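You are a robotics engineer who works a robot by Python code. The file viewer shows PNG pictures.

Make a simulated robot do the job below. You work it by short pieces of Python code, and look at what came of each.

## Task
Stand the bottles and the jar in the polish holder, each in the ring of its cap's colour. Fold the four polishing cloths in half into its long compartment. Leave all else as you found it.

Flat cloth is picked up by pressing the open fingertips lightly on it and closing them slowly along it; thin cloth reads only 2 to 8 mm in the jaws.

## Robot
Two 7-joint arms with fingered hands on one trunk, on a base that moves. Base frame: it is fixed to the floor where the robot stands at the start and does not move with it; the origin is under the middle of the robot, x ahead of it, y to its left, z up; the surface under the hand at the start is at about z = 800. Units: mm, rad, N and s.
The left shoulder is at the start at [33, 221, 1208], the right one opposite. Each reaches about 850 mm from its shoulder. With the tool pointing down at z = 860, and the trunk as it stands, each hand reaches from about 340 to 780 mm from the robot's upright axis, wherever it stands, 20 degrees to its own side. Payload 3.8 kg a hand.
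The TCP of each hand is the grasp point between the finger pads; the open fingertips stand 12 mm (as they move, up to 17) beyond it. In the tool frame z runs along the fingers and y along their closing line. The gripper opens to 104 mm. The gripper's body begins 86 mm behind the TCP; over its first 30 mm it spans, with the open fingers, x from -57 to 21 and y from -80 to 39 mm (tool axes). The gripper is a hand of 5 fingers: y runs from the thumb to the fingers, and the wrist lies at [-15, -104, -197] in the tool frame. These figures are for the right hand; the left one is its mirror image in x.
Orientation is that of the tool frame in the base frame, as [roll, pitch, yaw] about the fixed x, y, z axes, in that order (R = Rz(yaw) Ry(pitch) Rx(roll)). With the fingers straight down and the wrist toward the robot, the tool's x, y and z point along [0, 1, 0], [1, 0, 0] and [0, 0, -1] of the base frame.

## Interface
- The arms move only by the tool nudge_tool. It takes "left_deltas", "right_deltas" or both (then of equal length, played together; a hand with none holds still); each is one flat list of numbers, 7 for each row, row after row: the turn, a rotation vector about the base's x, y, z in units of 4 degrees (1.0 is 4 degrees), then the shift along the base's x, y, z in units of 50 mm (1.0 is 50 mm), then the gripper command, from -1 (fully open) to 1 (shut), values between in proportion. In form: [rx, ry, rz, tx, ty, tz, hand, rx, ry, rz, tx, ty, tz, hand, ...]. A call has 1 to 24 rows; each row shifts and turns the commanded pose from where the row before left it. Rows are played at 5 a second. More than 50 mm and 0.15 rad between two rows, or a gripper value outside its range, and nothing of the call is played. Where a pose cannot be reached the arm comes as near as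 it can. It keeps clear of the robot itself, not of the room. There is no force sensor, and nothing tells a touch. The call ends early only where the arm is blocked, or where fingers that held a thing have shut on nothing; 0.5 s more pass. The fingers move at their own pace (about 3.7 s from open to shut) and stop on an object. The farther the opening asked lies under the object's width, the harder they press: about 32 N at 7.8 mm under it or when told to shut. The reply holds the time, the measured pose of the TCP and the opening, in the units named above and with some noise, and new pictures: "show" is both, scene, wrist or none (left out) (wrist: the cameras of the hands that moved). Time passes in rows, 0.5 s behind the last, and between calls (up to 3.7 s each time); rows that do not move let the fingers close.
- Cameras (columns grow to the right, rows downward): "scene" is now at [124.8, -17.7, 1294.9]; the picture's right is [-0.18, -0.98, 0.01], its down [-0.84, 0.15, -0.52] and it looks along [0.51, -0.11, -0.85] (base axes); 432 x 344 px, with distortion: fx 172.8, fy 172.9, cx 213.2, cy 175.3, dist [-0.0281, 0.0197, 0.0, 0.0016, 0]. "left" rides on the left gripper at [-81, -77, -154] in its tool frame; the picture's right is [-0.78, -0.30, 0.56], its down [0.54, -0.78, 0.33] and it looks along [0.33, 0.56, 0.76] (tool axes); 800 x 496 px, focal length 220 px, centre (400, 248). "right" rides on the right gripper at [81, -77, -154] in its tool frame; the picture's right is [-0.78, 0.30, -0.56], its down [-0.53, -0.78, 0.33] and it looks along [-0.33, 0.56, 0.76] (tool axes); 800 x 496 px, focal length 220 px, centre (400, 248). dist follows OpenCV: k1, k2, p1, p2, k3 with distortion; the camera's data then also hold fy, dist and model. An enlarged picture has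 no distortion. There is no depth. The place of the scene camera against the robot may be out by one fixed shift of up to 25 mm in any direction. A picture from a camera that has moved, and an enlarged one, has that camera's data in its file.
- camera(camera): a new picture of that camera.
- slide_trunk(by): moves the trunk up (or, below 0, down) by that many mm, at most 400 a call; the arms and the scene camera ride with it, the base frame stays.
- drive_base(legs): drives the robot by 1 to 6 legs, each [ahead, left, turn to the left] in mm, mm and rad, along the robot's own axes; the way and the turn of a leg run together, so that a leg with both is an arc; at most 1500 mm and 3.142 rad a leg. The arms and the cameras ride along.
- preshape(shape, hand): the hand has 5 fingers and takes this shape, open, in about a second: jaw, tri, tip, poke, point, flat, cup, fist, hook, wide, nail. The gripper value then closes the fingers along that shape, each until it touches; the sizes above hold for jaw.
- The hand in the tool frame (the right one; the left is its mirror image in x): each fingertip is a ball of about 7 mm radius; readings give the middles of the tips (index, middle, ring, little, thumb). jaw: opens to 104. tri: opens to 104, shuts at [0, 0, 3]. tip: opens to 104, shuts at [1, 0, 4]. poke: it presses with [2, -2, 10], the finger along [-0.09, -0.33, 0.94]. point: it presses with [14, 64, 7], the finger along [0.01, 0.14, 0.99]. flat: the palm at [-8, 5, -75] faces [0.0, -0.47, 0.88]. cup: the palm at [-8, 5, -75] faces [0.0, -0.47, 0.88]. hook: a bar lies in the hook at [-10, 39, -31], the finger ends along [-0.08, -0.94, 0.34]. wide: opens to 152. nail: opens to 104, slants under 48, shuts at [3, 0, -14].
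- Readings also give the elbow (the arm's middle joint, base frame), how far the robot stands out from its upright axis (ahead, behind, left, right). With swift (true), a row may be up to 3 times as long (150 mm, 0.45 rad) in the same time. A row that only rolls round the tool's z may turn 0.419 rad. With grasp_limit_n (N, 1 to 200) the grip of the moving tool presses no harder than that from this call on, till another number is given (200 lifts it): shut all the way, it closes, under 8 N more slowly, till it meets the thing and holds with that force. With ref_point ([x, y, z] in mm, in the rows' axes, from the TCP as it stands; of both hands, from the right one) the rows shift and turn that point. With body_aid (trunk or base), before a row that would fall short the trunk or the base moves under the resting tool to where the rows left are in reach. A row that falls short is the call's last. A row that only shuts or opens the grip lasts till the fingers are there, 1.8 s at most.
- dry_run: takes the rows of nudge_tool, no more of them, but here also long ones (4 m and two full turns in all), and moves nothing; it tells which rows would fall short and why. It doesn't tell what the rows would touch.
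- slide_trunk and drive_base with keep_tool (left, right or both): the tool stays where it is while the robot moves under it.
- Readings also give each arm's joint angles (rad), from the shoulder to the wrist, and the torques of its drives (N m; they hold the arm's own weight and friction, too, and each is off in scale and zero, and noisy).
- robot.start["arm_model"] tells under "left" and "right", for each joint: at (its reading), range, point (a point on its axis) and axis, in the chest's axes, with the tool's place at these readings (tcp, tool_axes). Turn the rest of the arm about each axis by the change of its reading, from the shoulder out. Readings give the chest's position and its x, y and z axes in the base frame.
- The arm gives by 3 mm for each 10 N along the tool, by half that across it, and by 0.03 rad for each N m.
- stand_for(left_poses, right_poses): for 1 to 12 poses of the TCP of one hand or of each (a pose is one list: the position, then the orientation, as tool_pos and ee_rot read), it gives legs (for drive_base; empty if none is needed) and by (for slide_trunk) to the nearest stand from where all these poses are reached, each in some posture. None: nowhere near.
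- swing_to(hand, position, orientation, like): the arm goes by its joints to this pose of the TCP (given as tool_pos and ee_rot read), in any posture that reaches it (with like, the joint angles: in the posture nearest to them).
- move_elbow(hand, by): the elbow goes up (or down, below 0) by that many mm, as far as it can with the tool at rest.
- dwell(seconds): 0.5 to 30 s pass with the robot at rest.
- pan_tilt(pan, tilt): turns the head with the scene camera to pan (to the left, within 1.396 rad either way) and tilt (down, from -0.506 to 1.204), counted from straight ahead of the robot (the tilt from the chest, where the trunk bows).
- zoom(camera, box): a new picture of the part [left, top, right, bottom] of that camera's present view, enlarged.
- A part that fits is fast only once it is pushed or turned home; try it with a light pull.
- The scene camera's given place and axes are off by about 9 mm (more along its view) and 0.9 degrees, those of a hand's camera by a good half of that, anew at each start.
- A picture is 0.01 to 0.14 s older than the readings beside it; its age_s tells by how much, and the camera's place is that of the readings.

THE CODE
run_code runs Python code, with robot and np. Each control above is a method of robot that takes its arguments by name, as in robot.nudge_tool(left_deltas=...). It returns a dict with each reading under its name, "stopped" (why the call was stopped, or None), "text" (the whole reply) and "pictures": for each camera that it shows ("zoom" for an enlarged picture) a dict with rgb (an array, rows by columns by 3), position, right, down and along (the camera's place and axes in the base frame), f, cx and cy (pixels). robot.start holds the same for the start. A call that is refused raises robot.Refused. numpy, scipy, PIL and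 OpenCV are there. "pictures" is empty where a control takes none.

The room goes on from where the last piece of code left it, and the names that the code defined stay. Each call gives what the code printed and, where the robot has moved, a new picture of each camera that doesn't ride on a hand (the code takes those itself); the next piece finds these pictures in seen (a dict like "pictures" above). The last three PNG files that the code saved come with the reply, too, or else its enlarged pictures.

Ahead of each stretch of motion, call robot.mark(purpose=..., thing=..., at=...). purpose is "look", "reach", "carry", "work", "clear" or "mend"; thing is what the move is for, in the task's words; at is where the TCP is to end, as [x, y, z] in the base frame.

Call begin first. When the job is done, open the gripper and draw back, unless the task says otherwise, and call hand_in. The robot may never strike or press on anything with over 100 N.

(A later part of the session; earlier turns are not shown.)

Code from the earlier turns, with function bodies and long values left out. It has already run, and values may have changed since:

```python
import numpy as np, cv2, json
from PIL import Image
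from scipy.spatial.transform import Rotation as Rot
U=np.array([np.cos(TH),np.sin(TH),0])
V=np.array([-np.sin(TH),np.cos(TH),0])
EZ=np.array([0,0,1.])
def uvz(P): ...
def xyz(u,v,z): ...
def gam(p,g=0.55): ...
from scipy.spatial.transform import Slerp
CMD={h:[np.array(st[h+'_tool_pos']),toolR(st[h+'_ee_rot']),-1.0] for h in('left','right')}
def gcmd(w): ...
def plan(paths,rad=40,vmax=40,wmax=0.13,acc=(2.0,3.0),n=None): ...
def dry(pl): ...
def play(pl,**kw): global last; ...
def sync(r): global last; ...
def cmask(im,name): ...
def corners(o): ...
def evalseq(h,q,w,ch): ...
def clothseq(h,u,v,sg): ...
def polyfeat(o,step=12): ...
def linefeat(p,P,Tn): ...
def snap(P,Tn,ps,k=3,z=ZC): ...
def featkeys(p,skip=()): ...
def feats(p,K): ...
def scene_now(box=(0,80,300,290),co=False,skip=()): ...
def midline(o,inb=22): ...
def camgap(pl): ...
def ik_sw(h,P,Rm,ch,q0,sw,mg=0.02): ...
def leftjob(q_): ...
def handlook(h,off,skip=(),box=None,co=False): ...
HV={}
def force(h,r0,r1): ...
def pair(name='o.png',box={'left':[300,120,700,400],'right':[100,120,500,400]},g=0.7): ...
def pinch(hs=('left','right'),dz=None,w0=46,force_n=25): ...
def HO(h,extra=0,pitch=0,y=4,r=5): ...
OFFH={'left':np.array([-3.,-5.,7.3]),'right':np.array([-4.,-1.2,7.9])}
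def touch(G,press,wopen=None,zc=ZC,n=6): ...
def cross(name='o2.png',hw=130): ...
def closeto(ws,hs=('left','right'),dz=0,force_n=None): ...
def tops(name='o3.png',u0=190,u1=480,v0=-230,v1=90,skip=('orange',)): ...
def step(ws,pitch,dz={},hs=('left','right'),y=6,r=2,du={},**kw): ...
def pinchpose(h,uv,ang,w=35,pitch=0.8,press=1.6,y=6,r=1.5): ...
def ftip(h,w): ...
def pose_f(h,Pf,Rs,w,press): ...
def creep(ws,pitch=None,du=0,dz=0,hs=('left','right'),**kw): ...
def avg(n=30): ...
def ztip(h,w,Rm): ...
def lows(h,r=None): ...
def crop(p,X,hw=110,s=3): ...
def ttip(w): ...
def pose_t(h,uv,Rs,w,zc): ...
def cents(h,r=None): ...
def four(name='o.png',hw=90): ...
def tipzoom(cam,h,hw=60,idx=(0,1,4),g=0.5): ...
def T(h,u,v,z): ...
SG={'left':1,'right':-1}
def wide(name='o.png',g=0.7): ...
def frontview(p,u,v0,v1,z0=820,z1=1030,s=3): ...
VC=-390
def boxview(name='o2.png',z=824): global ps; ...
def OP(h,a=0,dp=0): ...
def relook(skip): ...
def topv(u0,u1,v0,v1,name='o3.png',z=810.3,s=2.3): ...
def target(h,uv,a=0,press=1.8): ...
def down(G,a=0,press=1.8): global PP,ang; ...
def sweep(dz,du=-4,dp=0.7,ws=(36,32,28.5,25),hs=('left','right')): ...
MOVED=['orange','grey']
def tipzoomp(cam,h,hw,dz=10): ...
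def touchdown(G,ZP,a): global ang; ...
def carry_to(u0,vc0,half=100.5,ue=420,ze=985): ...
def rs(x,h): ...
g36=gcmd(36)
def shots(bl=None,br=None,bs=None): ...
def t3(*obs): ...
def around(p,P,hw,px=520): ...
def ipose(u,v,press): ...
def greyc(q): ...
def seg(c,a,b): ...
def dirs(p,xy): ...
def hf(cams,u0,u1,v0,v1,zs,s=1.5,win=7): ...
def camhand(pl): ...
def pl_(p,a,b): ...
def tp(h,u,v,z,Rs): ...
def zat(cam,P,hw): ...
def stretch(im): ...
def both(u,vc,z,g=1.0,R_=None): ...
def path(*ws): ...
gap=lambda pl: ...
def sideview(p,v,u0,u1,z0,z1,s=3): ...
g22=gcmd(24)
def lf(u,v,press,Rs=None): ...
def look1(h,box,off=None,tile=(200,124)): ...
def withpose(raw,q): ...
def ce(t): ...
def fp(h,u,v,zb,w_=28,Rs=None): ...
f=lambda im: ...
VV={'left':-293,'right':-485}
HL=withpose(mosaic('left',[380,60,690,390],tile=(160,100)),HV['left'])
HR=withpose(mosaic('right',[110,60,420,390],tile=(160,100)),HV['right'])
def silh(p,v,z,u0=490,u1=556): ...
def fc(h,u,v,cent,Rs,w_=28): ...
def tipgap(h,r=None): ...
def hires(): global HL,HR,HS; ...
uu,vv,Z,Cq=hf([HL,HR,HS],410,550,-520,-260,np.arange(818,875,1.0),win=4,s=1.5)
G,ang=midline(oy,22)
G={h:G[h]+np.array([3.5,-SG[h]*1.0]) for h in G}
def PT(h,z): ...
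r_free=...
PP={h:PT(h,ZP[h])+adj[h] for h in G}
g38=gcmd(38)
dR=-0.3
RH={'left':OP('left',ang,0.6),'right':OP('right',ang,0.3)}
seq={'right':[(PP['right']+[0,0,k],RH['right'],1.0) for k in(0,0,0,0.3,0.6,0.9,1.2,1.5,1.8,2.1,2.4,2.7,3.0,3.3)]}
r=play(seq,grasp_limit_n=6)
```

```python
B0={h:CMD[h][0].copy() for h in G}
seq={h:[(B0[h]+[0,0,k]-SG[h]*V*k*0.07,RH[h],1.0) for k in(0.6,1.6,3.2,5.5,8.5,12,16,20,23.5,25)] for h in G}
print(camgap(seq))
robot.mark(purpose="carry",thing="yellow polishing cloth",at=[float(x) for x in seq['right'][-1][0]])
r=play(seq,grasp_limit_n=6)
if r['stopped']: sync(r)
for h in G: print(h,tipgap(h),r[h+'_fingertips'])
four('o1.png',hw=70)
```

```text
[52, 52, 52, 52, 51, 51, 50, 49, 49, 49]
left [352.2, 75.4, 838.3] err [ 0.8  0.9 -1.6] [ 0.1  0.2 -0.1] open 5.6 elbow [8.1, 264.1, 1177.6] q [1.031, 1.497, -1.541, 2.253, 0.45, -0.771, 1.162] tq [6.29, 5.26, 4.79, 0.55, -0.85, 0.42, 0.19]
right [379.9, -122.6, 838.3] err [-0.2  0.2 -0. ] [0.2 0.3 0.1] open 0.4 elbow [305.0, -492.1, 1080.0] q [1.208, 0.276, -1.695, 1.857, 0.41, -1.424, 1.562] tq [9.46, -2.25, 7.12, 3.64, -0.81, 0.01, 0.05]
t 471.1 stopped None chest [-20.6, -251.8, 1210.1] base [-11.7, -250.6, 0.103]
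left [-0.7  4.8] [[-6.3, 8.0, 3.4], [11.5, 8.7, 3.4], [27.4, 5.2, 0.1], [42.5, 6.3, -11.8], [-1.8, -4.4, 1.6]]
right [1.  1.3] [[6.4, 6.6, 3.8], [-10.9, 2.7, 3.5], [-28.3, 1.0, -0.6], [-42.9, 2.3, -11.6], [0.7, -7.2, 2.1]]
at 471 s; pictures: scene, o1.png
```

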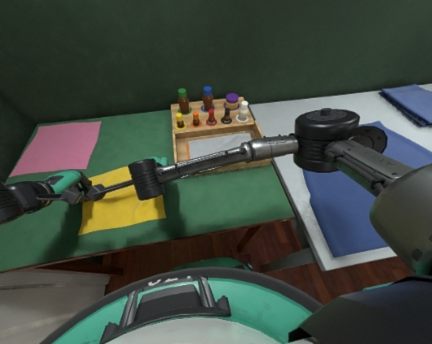

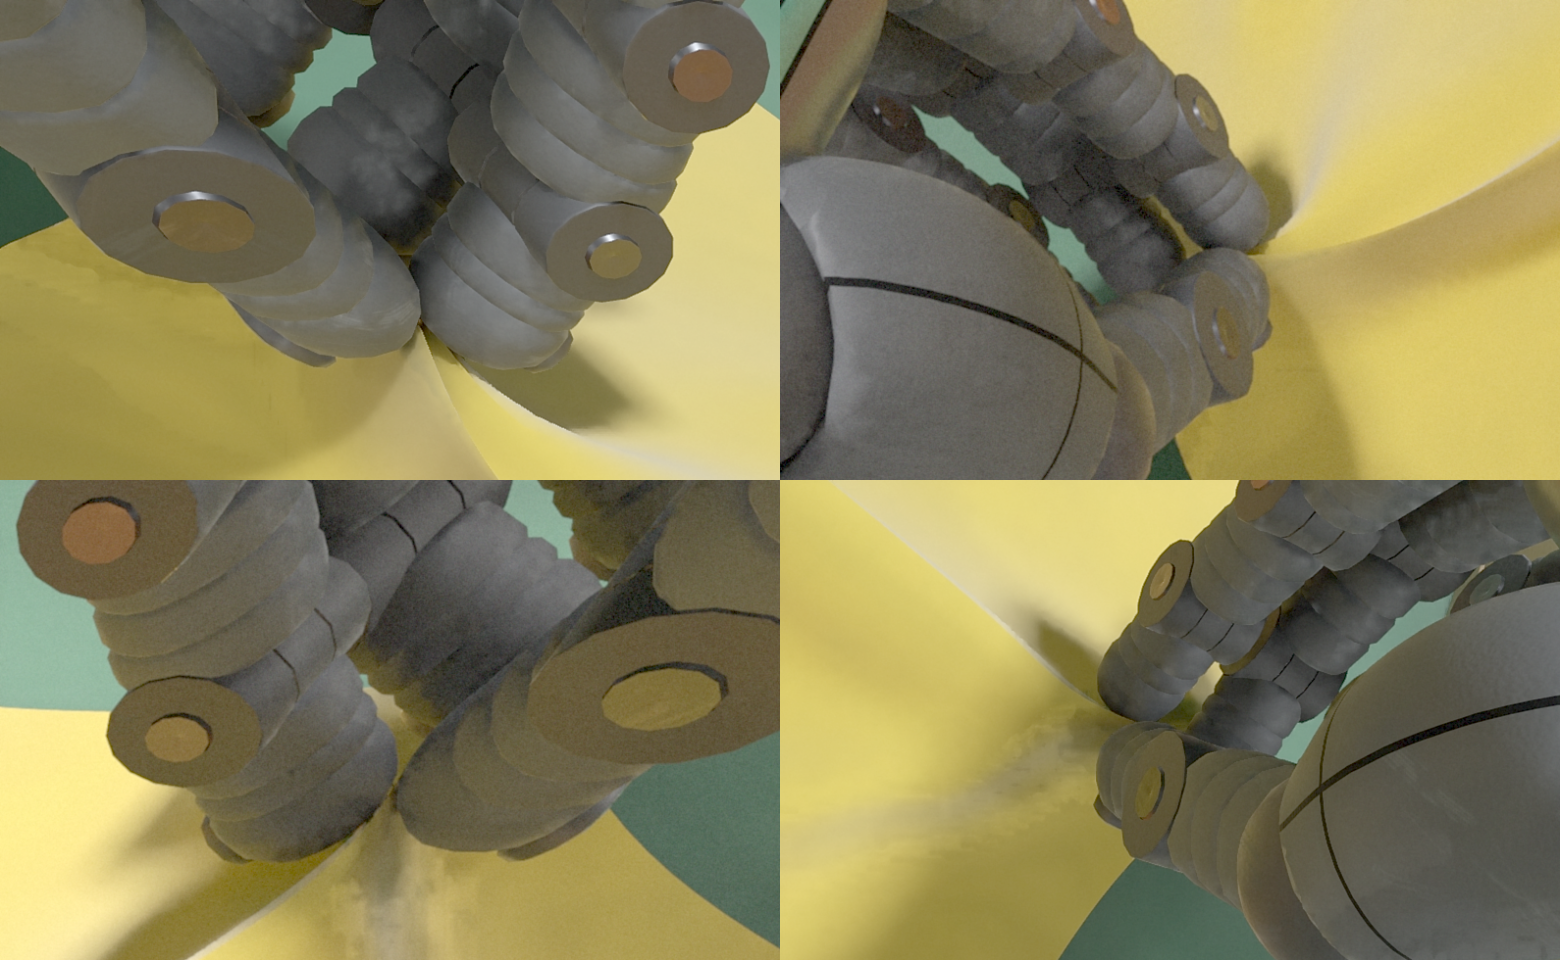

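```python
OFFH['left']=np.array([-5.2,-5.8,7.0]);OFFH['right']=np.array([-5.5,-3.8,5.0])
RH={'left':HO('left',0,0,7,2.5),'right':HO('right',0,0,7,3.5)}
DV={'left':97,'right':-97}
Rm_={h:Slerp([0,1],Rot.from_matrix([CMD[h][1],RH[h]]))(0.6).as_matrix() for h in G}
w=path(both(356,-64,900,R_=Rm_),both(357,-75,962))
pl=plan(w,rad=20,vmax=13);d=dry(pl);print(d,camgap(pl),gap(pl))
if 'every row' in d and min(camgap(pl))>=48:
    r=play(pl)
    if r['stopped']: sync(r)
    for h in G: print(h,tipgap(h),r[h+'_fingertips'])
    relook(tuple(MOVED));ps=scene_now(box=(40,80,300,260),skip=tuple(MOVED))
    Q=[around(p,xyz(357,-75,900),165) for p in(HV['left'],HV['right'],ps)]
    Image.fromarray(np.hstack([q['rgb'] for q in Q])).save('o1.png')
    Image.fromarray(np.hstack([frontview(p,357,-225,75,z0=800,z1=1000,s=1.7) for p in(HV['left'],HV['right'],ps)])).save('o2.png')
```

```text
every row is in reach
left fingertips at the last pose, as now bent (base frame): [[366.0, 58.0, 955.0], [368.0, 75.0, 955.0], [364.0, 91.0, 957.0], [365.0, 107.0, 968.0], [354.0, 63.0, 957.0]]
right fingertips at the last pose, as now bent (base frame): [[383.0, -124.0, 957.0], [383.0, -142.0, 957.0], [385.0, -159.0, 959.0], [389.0, -174.0, 970.0], [370.0, -132.0, 959.0]] [49, 50, 52, 54, 55, 57, 58, 60, 61, 62, 64, 64, 65] [199, 198, 198, 197, 196, 196, 196, 196, 196, 196, 196, 196, 196]
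left [358.9, 64.8, 957.5] err [ 0.7  1.3 -1.5] [ 0.1  0.1 -0.2] open 5.6 elbow [-19.1, 265.1, 1208.2] q [1.199, 1.621, -1.314, 2.37, 1.012, -0.902, 0.827] tq [5.58, 4.24, 5.14, -1.5, -0.66, 0.7, 0.13]
right [377.8, -131.7, 960.6] err [-0.1  0.2 -0.4] [0.1 0.  0.2] open 0.4 elbow [320.2, -506.8, 1122.9] q [1.342, 0.335, -1.47, 2.037, 0.661, -1.607, 1.513] tq [10.49, -0.8, 7.76, 2.9, -0.67, 0.0, 0.0]
t 474.0 stopped None chest [-20.7, -251.8, 1210.5] base [-11.7, -250.6, 0.103]
left [-0.7  4.8] [[-6.3, 8.0, 3.4], [11.5, 8.7, 3.4], [27.4, 5.2, 0.1], [42.5, 6.3, -11.8], [-1.8, -4.4, 1.6]]
right [1.  1.3] [[6.4, 6.6, 3.8], [-10.9, 2.7, 3.5], [-28.3, 1.0, -0.6], [-42.9, 2.3, -11.6], [0.7, -7.2, 2.1]]
reg [ 2.3 -0.7  0.4] [0.01 0.39 0.07] n 208 inl 208 med 0.21
true-told [-4.1 -6.4  6.9] [0.01 0.39 0.07]
left tcp [358.9  22.7 964.4] tips [[366.0, 15.3, 961.3], [368.9, 32.8, 960.5], [370.5, 64.5, 974.4], [354.3, 21.4, 962.9]]
reg [-0.1 -1.2 -0.6] [-0.21 -0.17  0.54] n 160 inl 159 med 0.22
true-told [-4.6 -4.7  4.8] [-0.21 -0.17  0.54]
right tcp [ 357.7 -173.   965.4] tips [[363.4, -165.6, 962.1], [361.7, -183.2, 961.3], [365.4, -215.9, 974.3], [350.4, -173.1, 963.4]]
reg [-0.4  0.9  0.6] [-0.18 -0.05 -0.04] n 137 inl 136 med 0.22
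at 475 s; pictures: scene, o1.png, o2.png
```

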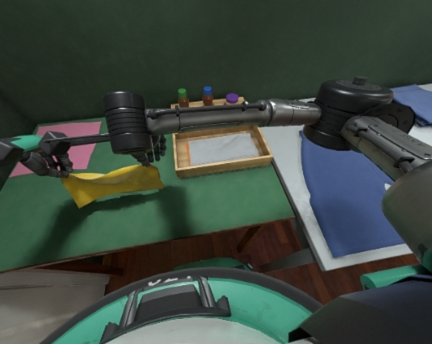

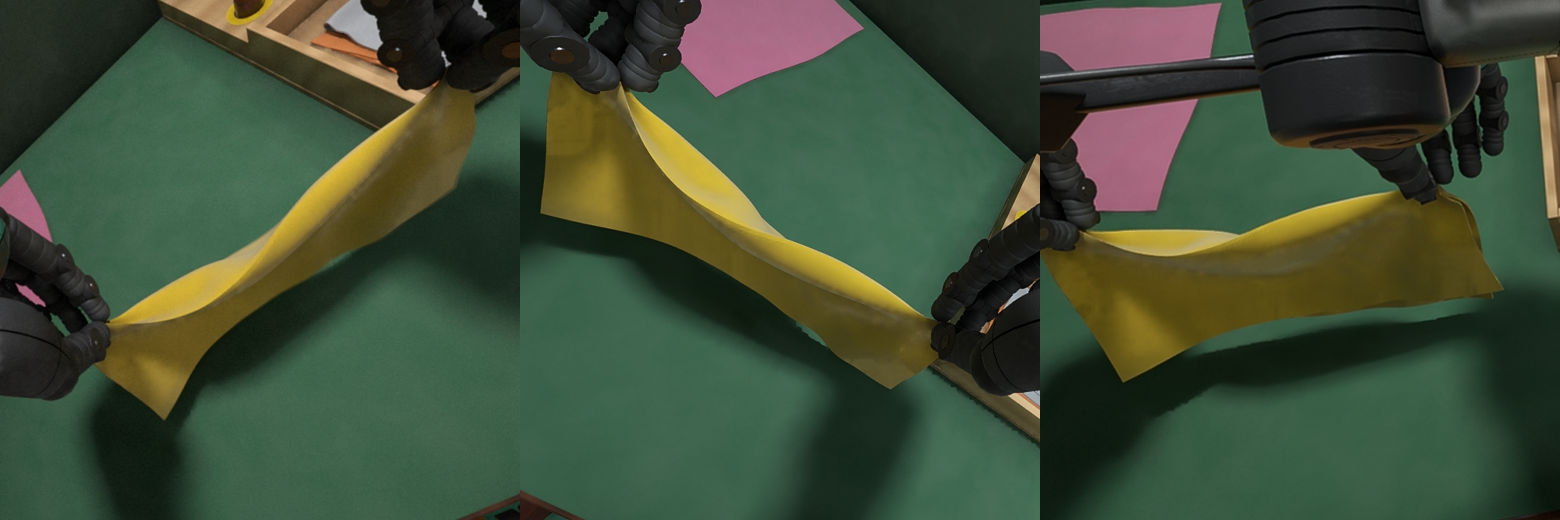

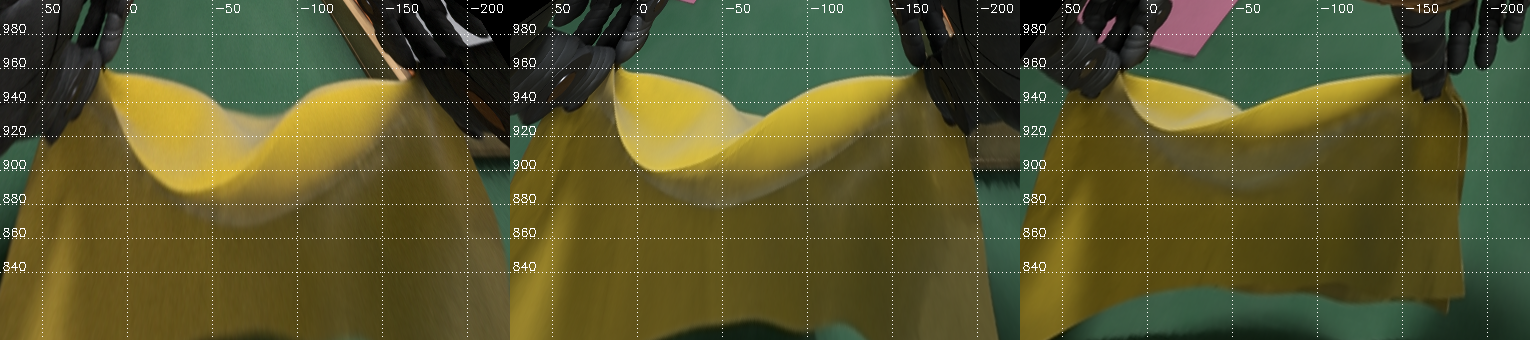

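```python
A0={h:CMD[h][0].copy() for h in G}
OFFH['left']=np.array([-5.,-0.5,7.2]);OFFH['right']=np.array([-7.2,2.6,4.8])
DV={'left':98.5,'right':-98.5}
w=path({h:(A0[h]+[0,0,26]-55*V+12*U+SG[h]*0.4*V,RH[h],1.0) for h in A0},both(374,VC+30,992),both(371,VC,975))
pl=plan(w,rad=25,vmax=20);d=dry(pl);print(d,camgap(pl),gap(pl))
if 'every row' in d and min(camgap(pl))>=48:
    robot.mark(purpose="carry",thing="yellow polishing cloth",at=[float(x) for x in w['right'][-1][0]])
    r=play(pl)
    if r['stopped']: sync(r)
    for h in G: print(h,tipgap(h),r[h+'_fingertips'])
    relook(tuple(MOVED));ps=scene_now(box=(120,60,330,260),skip=tuple(MOVED))
    Q=[around(p,xyz(385,VC,900),165) for p in(HV['left'],HV['right'],ps)]
    Image.fromarray(np.hstack([q['rgb'] for q in Q])).save('o1.png')
```

```text
every row is in reach
left fingertips at the last pose, as now bent (base frame): [[412.0, -258.0, 968.0], [413.0, -241.0, 968.0], [409.0, -225.0, 970.0], [411.0, -209.0, 981.0], [399.0, -253.0, 970.0]]
right fingertips at the last pose, as now bent (base frame): [[430.0, -444.0, 970.0], [430.0, -461.0, 970.0], [431.0, -478.0, 972.0], [436.0, -493.0, 983.0], [417.0, -452.0, 972.0]] [65, 65, 65, 65, 66, 66, 66, 67, 67, 67, 67, 68, 68, 68, 69, 69, 69, 69, 69, 69] [196, 196, 196, 196, 196, 197, 197, 197, 198, 198, 198, 198, 199, 199, 199, 200, 200, 200, 200, 200]
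left [403.8, -251.8, 971.2] err [ 0.5  0.5 -0.6] [-0.1 -0.1 -0.1] open 5.6 elbow [252.1, 99.0, 1139.1] q [1.393, 0.449, -1.468, 2.089, 0.719, -1.569, 1.47] tq [11.49, -0.26, 5.85, 0.35, -1.17, 0.15, 0.17]
right [424.3, -451.5, 973.8] err [-0.9  0.4 -0.4] [ 0.2 -0.2 -0.1] open 0.4 elbow [115.0, -751.9, 1197.1] q [1.239, 1.515, -1.288, 2.37, 1.007, -1.002, 0.911] tq [5.94, 3.48, 6.84, 0.62, -0.46, 0.32, 0.06]
t 480.3 stopped None chest [-20.6, -252.0, 1210.5] base [-11.7, -250.6, 0.103]
left [-0.7  4.8] [[-6.3, 8.0, 3.4], [11.5, 8.7, 3.4], [27.4, 5.2, 0.1], [42.5, 6.3, -11.8], [-1.8, -4.4, 1.6]]
right [1.  1.3] [[6.4, 6.6, 3.8], [-10.9, 2.7, 3.5], [-28.3, 1.0, -0.6], [-42.9, 2.3, -11.6], [0.7, -7.2, 2.1]]
reg [-0.3  0.  -1.3] [ 0.13 -0.01 -0.06] n 284 inl 280 med 0.42
true-told [-5.2 -0.2  6.1] [ 0.13 -0.01 -0.06]
left tcp [ 371.4 -290.5  977.3] tips [[378.6, -297.9, 974.2], [381.5, -280.3, 973.4], [383.0, -248.6, 987.2], [366.8, -291.8, 975.8]]
reg [ 0.3 -0.5 -1.4] [-0.14 -0.1   0.49] n 296 inl 296 med 0.29
true-told [-6.2  2.5  3.7] [-0.14 -0.1   0.49]
right tcp [ 371.2 -488.5  977.5] tips [[377.0, -481.1, 974.2], [375.2, -498.8, 973.4], [378.7, -531.5, 986.4], [364.0, -488.5, 975.4]]
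reg [-0.5  1.1 -2.8] [-0.03 -0.11  0.03] n 173 inl 172 med 0.31
at 481 s; pictures: scene, o1.png
```

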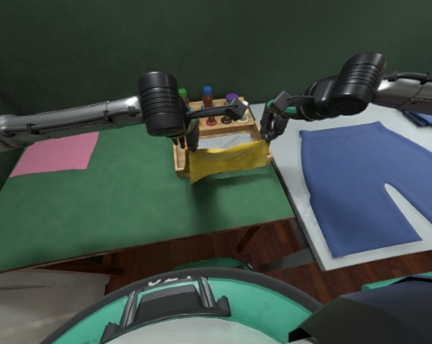

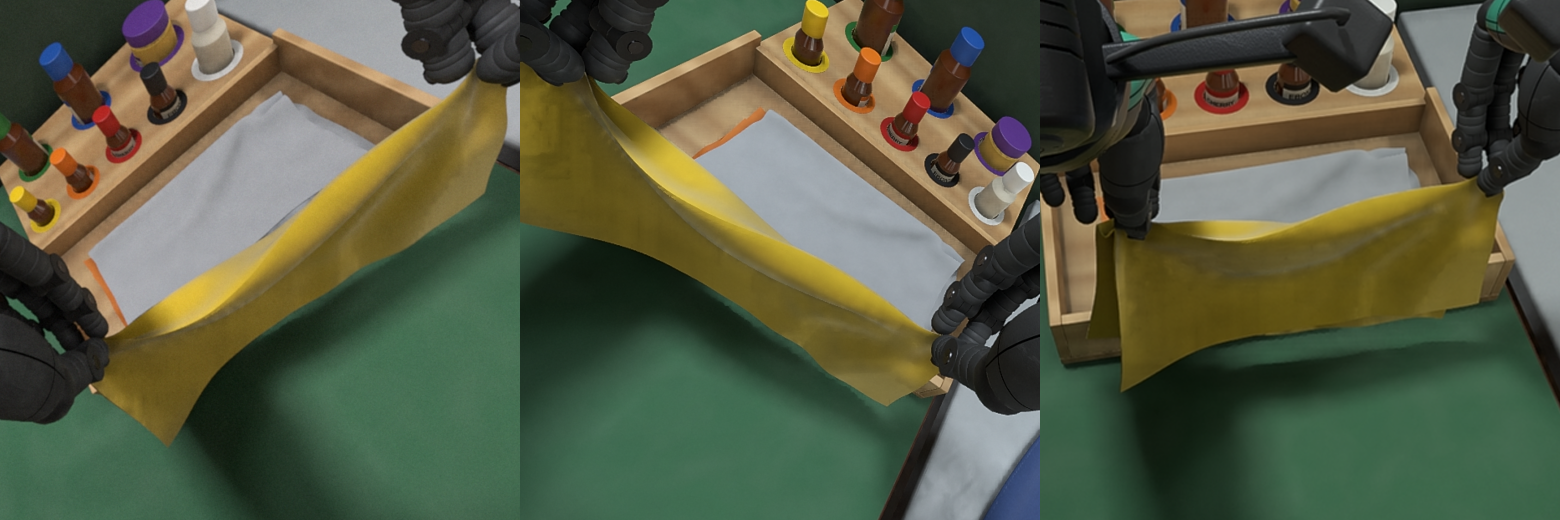

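```python
print('NL',t3((Q[0],169,444),(Q[2],82,391)));print('NR',t3((Q[0],486,193),(Q[1],369,405),(Q[2],440,302)))
for nm,(x,y) in(('FL',(49,338)),('FR',(403,317))):
    d_=dirs(Q[2],np.array([[x,y]],float))[0];o_=np.array(Q[2]['position'])
    print(nm,[uvz(o_+d_*(u-o_@U)/(d_@U)).round(0).tolist() for u in(365,375,385)])
print('clampL',t3((Q[0],108,335),(Q[1],68,80)),'clampR',t3((Q[0],476,72),(Q[1],412,332)))
hires()
uu,vv,Z,Cq=hf([HL,HR],470,550,-520,-260,np.arange(818,860,1.0),win=5,s=1.5)
for v in range(-280,-510,-25):
    j=np.argmin(abs(vv[0]-v));print(v,' '.join('%d%s'%(Z[np.argmin(abs(uu[:,0]-u)),j],' ' if Cq[np.argmin(abs(uu[:,0]-u)),j]>0.7 else '?') for u in range(485,541,10))) if False else None
```

```text
NL (array([ 327.7, -267.7,  868.1]), [0.4, 0.4])
NR (array([ 354.3, -508.3,  868.2]), [1.7, 1.5, 0.2])
FL [[365.0, -252.0, 876.0], [375.0, -251.0, 861.0], [385.0, -250.0, 847.0]]
FR [[365.0, -493.0, 840.0], [375.0, -500.0, 824.0], [385.0, -508.0, 808.0]]
clampL (array([ 368.7, -301.6,  975. ]), [0.3, 0.3]) clampR (array([ 363. , -474.9,  983.2]), [0.4, 0.4])
Traceback (most recent call last):
  File "code235", line 7, in <module>
    uu,vv,Z,Cq=hf([HL,HR],470,550,-520,-260,np.arange(818,860,1.0),win=5,s=1.5)
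               ~~^^^^^^^^^^^^^^^^^^^^^^^^^^^^^^^^^^^^^^^^^^^^^^^^^^^^^^^^^^^^^^
  File "code180", line 10, in hf
    for i,j in((0,1),(0,2),(1,2)): c=c+b(I[i]*I[j])/np.sqrt(b(I[i]**2)*b(I[j]**2)+1e-9)
                                              ~^^^
IndexError: list index out of range
at 481 s; pictures: 4517_zoom.png, 4518_zoom.png, 4519_zoom.png
```

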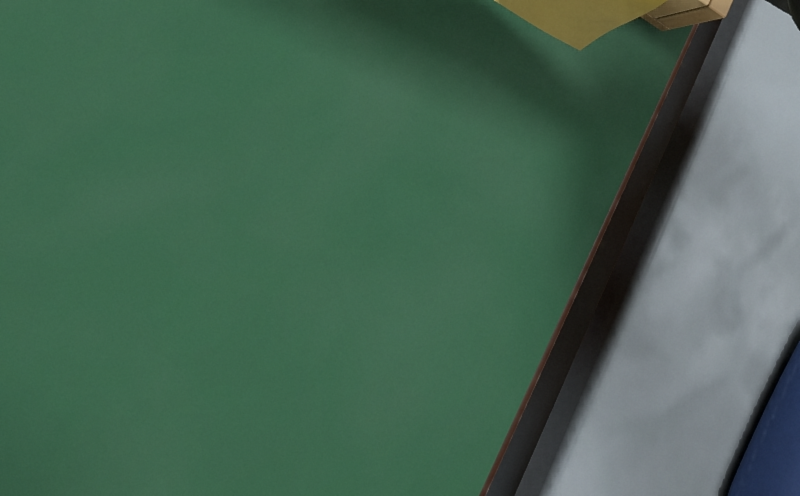

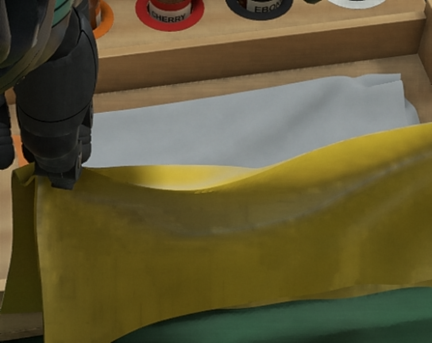

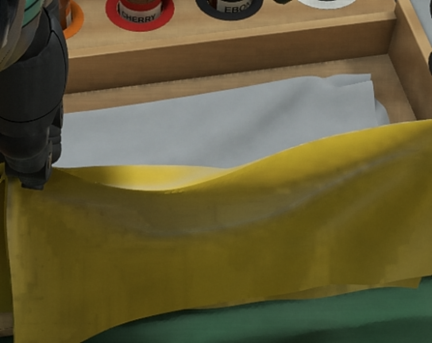

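```python
OFFH['left']=np.array([-6.2,-0.3,7.8]);OFFH['right']=np.array([-7.8,2.8,5.4])
def both2(u,z,half):
    global DV
    DV={'left':half-1.0,'right':-half-1.0};return both(u,VC,z)
w=path(both2(378,957,99),both2(440,934,99.5),both2(492,890,100),both2(533,853,100.3))
pl=plan(w,rad=14,vmax=14);d=dry(pl);print(d,camgap(pl),gap(pl))
if 'every row' in d and min(camgap(pl))>=50:
    robot.mark(purpose="work",thing="yellow polishing cloth",at=[float(x) for x in w['right'][-1][0]])
    r=play(pl)
    if r['stopped']: sync(r)
    for h in VV: print(h,tipgap(h))
    relook(tuple(MOVED));boxview(z=832)
```

```text
every row is in reach
left fingertips at the last pose, as now bent (base frame): [[574.0, -241.0, 846.0], [575.0, -224.0, 845.0], [572.0, -208.0, 847.0], [573.0, -193.0, 858.0], [561.0, -236.0, 847.0]]
right fingertips at the last pose, as now bent (base frame): [[592.0, -430.0, 847.0], [592.0, -448.0, 847.0], [594.0, -465.0, 849.0], [598.0, -480.0, 860.0], [579.0, -438.0, 849.0]] [69, 70, 70, 70, 70, 71, 71, 71, 71, 71, 72, 72, 72, 72, 72, 72, 73, 73] [200, 200, 201, 201, 201, 202, 202, 202, 202, 202, 202, 203, 203, 203, 203, 203, 203, 203]
left [566.0, -235.2, 848.2] err [ 0.4  0.4 -1. ] [-0.1 -0.1 -0.1] open 5.6 elbow [259.9, 44.8, 1103.2] q [1.281, 0.257, -1.545, 1.326, 0.661, -1.061, 1.173] tq [13.68, -1.18, 5.48, 1.37, -1.17, 0.43, 0.16]
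right [587.0, -438.9, 850.4] err [-0.2 -0.2 -1.2] [ 0.2 -0.  -0.2] open 0.4 elbow [231.0, -676.3, 1125.1] q [1.166, 0.981, -1.389, 1.59, 0.942, -0.775, 0.7] tq [10.44, 3.72, 8.31, 2.5, -0.42, 0.45, 0.07]
t 484.4 stopped None chest [-20.8, -251.8, 1210.6] base [-11.7, -250.6, 0.103]
left [-0.7  4.7]
right [1.  1.3]
reg [-0.8 -0.   1.3] [-0.01  0.2  -0.08] n 216 inl 214 med 0.26
true-told [-7.5 -0.4  8.8] [-0.01  0.2  -0.08]
left tcp [ 532.2 -290.2  857. ] tips [[539.4, -297.6, 853.9], [541.9, -279.7, 852.9], [543.8, -248.3, 866.9], [527.6, -291.5, 855.5]]
reg [-1.4  0.5  1.3] [-0.33  0.04  0.4 ] n 230 inl 227 med 0.19
true-told [-9.   3.1  7. ] [-0.33  0.04  0.4 ]
right tcp [ 531.6 -491.4  857.4] tips [[537.4, -484.0, 854.0], [535.6, -501.6, 853.2], [539.0, -534.3, 866.2], [524.4, -491.4, 855.3]]
reg [ 0.3 -1.7  1.1] [0.2  0.08 0.01] n 193 inl 192 med 0.27
at 484 s; pictures: scene, o2.png
```

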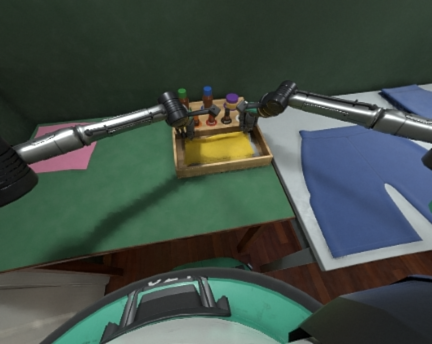

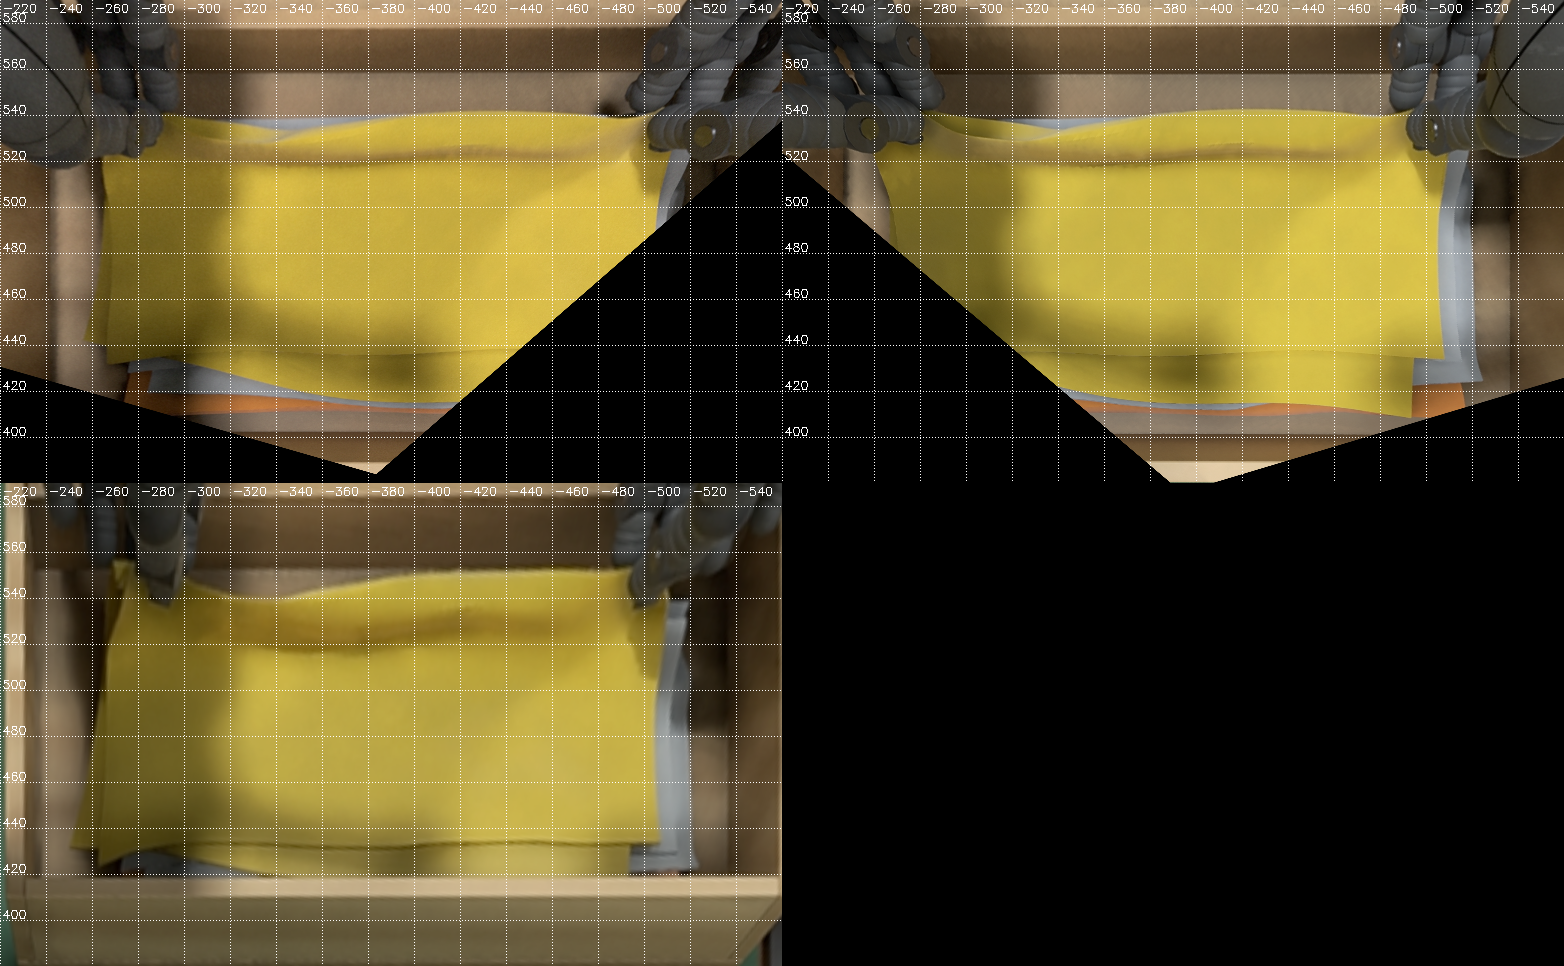

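```python
OFFH['left']=np.array([-7,-0.5,8.6]);OFFH['right']=np.array([-8.6,3.0,6.2])
DV={'left':98.5,'right':-100}
def LPw(LP): return {h:[(tp(h,u,VC+DV[h],z_,RH[h]),RH[h],1.0) for u,z_ in LP[h]] for h in LP}
w=LPw({'left':[(518,873),(485,912),(450,932)],'right':[(514,876),(472,922),(428,946)]})
pl=plan(w,rad=14,vmax=13);d=dry(pl);print(d,camgap(pl),gap(pl))
if 'every row' in d:
    r=play(pl)
    if r['stopped']: sync(r)
    for h in VV: print(h,tipgap(h))
    relook(tuple(MOVED));ps=scene_now(box=(120,60,330,230),skip=tuple(MOVED))
    Z3=[zat('left',xyz(420,-495,838),50),zat('right',xyz(420,-495,838),50),zat('scene',xyz(420,-495,838),50),zat('left',xyz(428,-285,842),50),zat('right',xyz(428,-285,842),50),zat('scene',xyz(428,-285,842),50)]
    Z3=[withpose(z_,{'left':HV['left'],'right':HV['right'],'scene':ps}[c]) for z_,c in zip(Z3,('left','right','scene')*2)]
    Q=[around(z_,xyz(423,v,840),48) for z_,v in zip(Z3,(-493,)*3+(-285,)*3)]
    I=[gam(q,0.8)['rgb'] for q in Q];Image.fromarray(np.vstack([np.hstack(I[:3]),np.hstack(I[3:])])).save('o1.png')
```

```text
every row is in reach
left fingertips at the last pose, as now bent (base frame): [[492.0, -250.0, 924.0], [493.0, -233.0, 923.0], [490.0, -217.0, 925.0], [491.0, -201.0, 937.0], [479.0, -245.0, 926.0]]
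right fingertips at the last pose, as now bent (base frame): [[488.0, -440.0, 939.0], [488.0, -457.0, 939.0], [490.0, -474.0, 941.0], [494.0, -489.0, 952.0], [476.0, -448.0, 941.0]] [72, 72, 71, 71, 72, 72, 72, 73, 73, 74, 74, 75, 76, 76] [203, 203, 202, 202, 202, 202, 202, 202, 202, 203, 203, 203, 203, 203]
left [484.3, -243.9, 927.4] err [0.4 0.5 0. ] [-0.1 -0.2 -0.1] open 5.6 elbow [254.0, 87.0, 1128.0] q [1.354, 0.405, -1.501, 1.784, 0.682, -1.347, 1.325] tq [12.4, -1.0, 6.2, 0.77, -1.02, 0.33, 0.15]
right [482.7, -447.3, 942.6] err [-0.7  0.8 -1.2] [ 0.2 -0.3 -0.2] open 0.4 elbow [160.0, -733.9, 1175.1] q [1.23, 1.333, -1.337, 2.135, 0.962, -0.956, 0.86] tq [8.06, 4.24, 7.95, 1.49, -0.4, 0.27, -0.01]
t 487.5 stopped None chest [-20.8, -252.2, 1211.2] base [-11.7, -250.6, 0.103]
left [-0.7  4.7]
right [1.  1.3]
reg [ 0.9 -0.5 -0. ] [0.12 0.23 0.01] n 248 inl 236 med 0.39
true-told [-6.7 -0.7  8.4] [0.12 0.23 0.01]
left tcp [ 450.8 -291.   935.8] tips [[457.9, -298.4, 932.8], [460.5, -280.5, 931.7], [462.3, -249.2, 945.7], [446.2, -292.3, 934.3]]
reg [ 0.4  0.2 -1.2] [-0.26 -0.    0.36] n 286 inl 285 med 0.27
true-told [-7.9  3.   5.3] [-0.26 -0.    0.36]
right tcp [ 428.1 -489.4  947.9] tips [[433.9, -482.1, 944.5], [432.0, -499.7, 943.7], [435.4, -532.4, 956.8], [420.9, -489.5, 945.8]]
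reg [0.8 0.7 1. ] [-0.02  0.1  -0.07] n 201 inl 201 med 0.24
at 488 s; pictures: scene, o1.png
```

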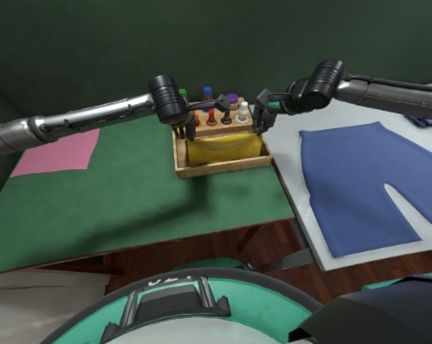

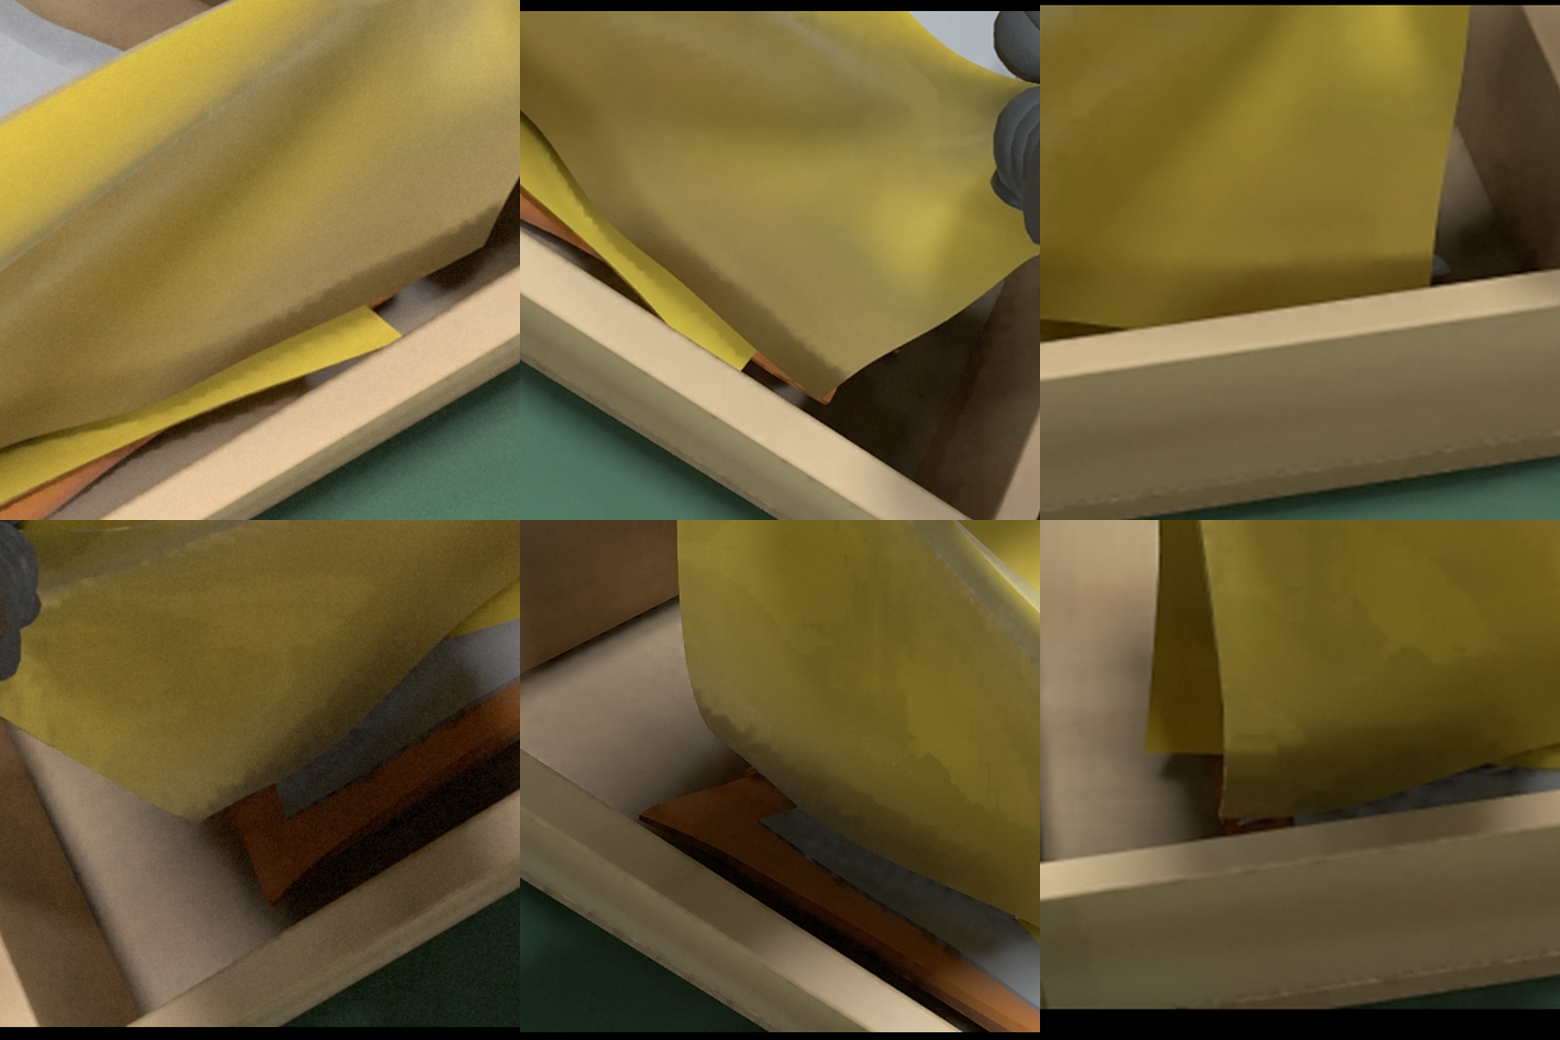

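```python
tR=t3((Q[0],484,246),(Q[1],307,398));uR=t3((Q[0],402,338),(Q[1],222,372));print(tR,uR,t3((Q[3],200,300),(Q[5],185,300)))
```

```text
(array([ 406.5, -513.2,  839.8]), [0.6, 0.6]) (array([ 402.7, -497.9,  834. ]), [1.8, 1.8]) (array([ 423.9, -269.2,  831. ]), [1.2, 1.2])
at 488 s; pictures: none, as the robot has not moved
```

```python
w=LPw({'left':[(456,929),(480,918),(507,892),(523,866),(527,853)],'right':[(432,936),(461,924),(489,900),(508,870),(515,853)]})
pl=plan(w,rad=7,vmax=11);d=dry(pl);print(d,camgap(pl),gap(pl))
if 'every row' in d:
    r=play(pl)
    if r['stopped']: sync(r)
    for h in VV: print(h,tipgap(h))
    relook(tuple(MOVED));boxview(z=832)
```

```text
every row is in reach
left fingertips at the last pose, as now bent (base frame): [[569.0, -242.0, 845.0], [569.0, -225.0, 844.0], [567.0, -209.0, 847.0], [568.0, -194.0, 858.0], [556.0, -237.0, 847.0]]
right fingertips at the last pose, as now bent (base frame): [[575.0, -431.0, 846.0], [575.0, -448.0, 846.0], [576.0, -465.0, 848.0], [581.0, -481.0, 859.0], [562.0, -439.0, 848.0]] [75, 75, 74, 74, 74, 73, 73, 74, 73, 73, 73, 72, 72, 72, 72] [203, 203, 203, 203, 203, 203, 203, 203, 203, 202, 202, 202, 202, 202, 202]
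left [561.4, -235.9, 847.5] err [ 0.9  0.9 -0.9] [-0.1 -0.1 -0.1] open 5.6 elbow [259.8, 48.1, 1101.9] q [1.279, 0.267, -1.545, 1.353, 0.653, -1.072, 1.185] tq [13.24, -1.04, 5.79, 0.5, -1.12, 0.54, 0.09]
right [569.8, -438.9, 849.6] err [-0.2  0.5 -1.2] [ 0.2 -0.2 -0.2] open 0.4 elbow [223.1, -685.1, 1130.0] q [1.173, 1.03, -1.419, 1.67, 0.906, -0.775, 0.763] tq [10.24, 3.73, 8.15, 2.26, -0.39, 0.43, 0.11]
t 491.4 stopped None chest [-20.4, -252.0, 1209.7] base [-11.7, -250.6, 0.103]
left [-0.7  4.7]
right [1.  1.3]
reg [-0.  -0.2  0.5] [ 0.04  0.16 -0.04] n 226 inl 219 med 0.29
true-told [-7.4 -0.6  8.9] [ 0.04  0.16 -0.04]
left tcp [ 527.6 -290.6  856.4] tips [[534.7, -298.0, 853.3], [537.3, -280.1, 852.3], [539.2, -248.8, 866.3], [523.0, -291.9, 854.9]]
reg [-0.7  0.4  0.6] [-0.3   0.04  0.37] n 223 inl 223 med 0.19
true-told [-9.   3.2  7. ] [-0.3   0.04  0.37]
right tcp [ 514.5 -489.5  856.6] tips [[520.3, -482.2, 853.2], [518.4, -499.8, 852.4], [521.8, -532.5, 865.5], [507.2, -489.5, 854.5]]
reg [-0.7 -0.4 -0.9] [-0.01 -0.09  0.05] n 208 inl 207 med 0.26
at 491 s; pictures: scene, o2.png
```

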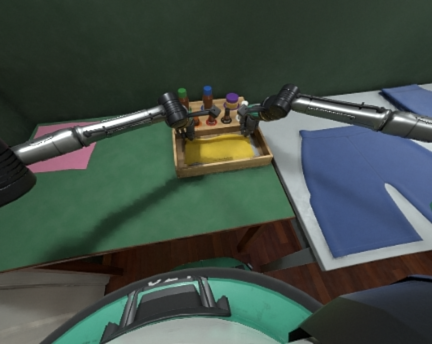

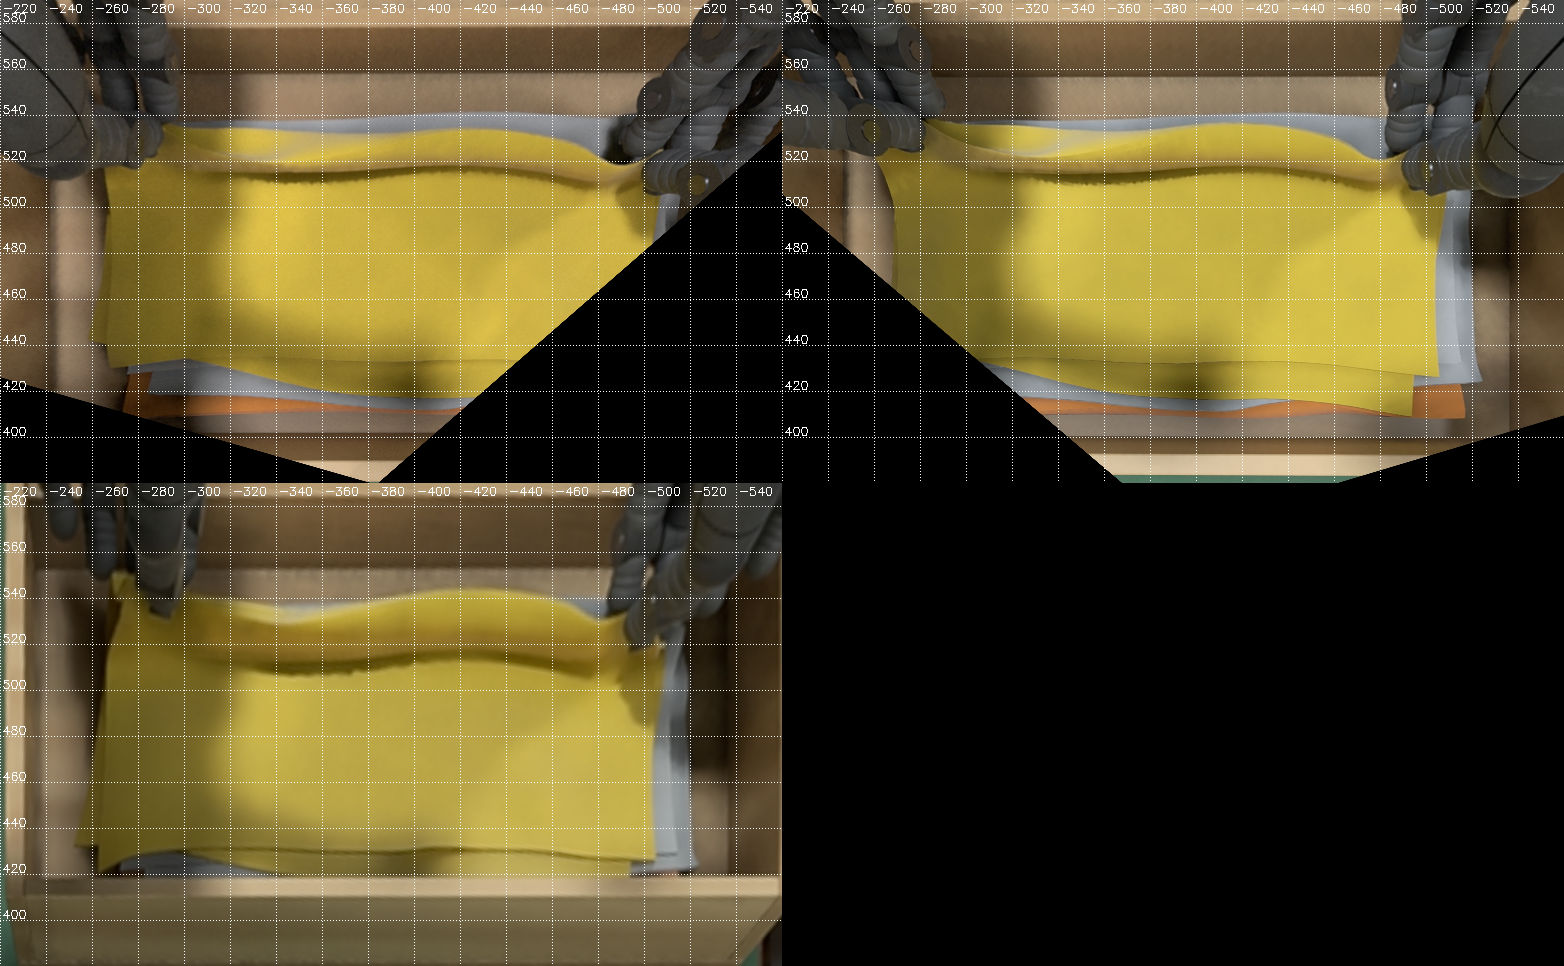

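```python
B0={h:CMD[h][0].copy() for h in('left','right')};fwd={'left':2.0,'right':9.0}
seq={h:[(B0[h]+U*(fwd[h]*a-b)+EZ*z_,RH[h],g) for a,b,z_,g in((0,0,0,g22),(0.3,0,0.5,g22),(0.7,0,2,g22),(1,0,5,g22),(1,1,11,g22),(1,3,21,g22),(1,7,34,g36),(1,12,49,g36),(1,19,61,g36),(1,26,66,g36))] for h in B0}
robot.mark(purpose="clear",thing="yellow polishing cloth",at=[float(x) for x in seq['right'][-1][0]])
r=play(seq)
if r['stopped']: sync(r)
relook(tuple(MOVED));boxview(z=832)
```

```text
left [536.8, -237.4, 913.6] err [ 0.2  1.8 -0.8] [-0.1 -0.2 -0.1] open 35.6 elbow [261.2, 70.0, 1128.0] q [1.36, 0.34, -1.497, 1.56, 0.712, -1.227, 1.213] tq [13.31, -1.59, 5.92, 0.0, -0.92, 0.48, 0.13]
right [552.6, -440.2, 915.9] err [-0.5  0.9 -0.9] [ 0.2 -0.3 -0.2] open 36.2 elbow [207.9, -702.9, 1152.9] q [1.241, 1.126, -1.356, 1.831, 0.984, -0.908, 0.752] tq [10.18, 3.04, 8.12, 1.49, -0.3, 0.38, 0.05]
t 494.7 stopped None chest [-21.0, -251.9, 1210.9] base [-11.7, -250.6, 0.103]
reg [ 0.3  0.5 -0.3] [-0.1   0.21 -0.04] n 250 inl 238 med 0.41
true-told [-7.2 -0.3  7.9] [-0.1   0.21 -0.04]
left tcp [ 503.2 -289.4  921.5] tips [[526.7, -298.5, 918.5], [529.3, -282.5, 916.8], [537.0, -249.1, 931.9], [477.2, -286.1, 919.4]]
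reg [-0.6  0.2 -0.2] [-0.31 -0.04  0.38] n 266 inl 266 med 0.2
true-told [-8.7  3.   6.3] [-0.31 -0.04  0.38]
right tcp [ 497.5 -489.3  922.2] tips [[520.9, -479.9, 918.6], [523.3, -497.1, 917.9], [530.7, -528.4, 931.4], [472.6, -491.7, 919.2]]
reg [ 0.5 -0.3  1.3] [0.02 0.1  0.02] n 259 inl 258 med 0.27
at 495 s; pictures: scene, o2.png
```

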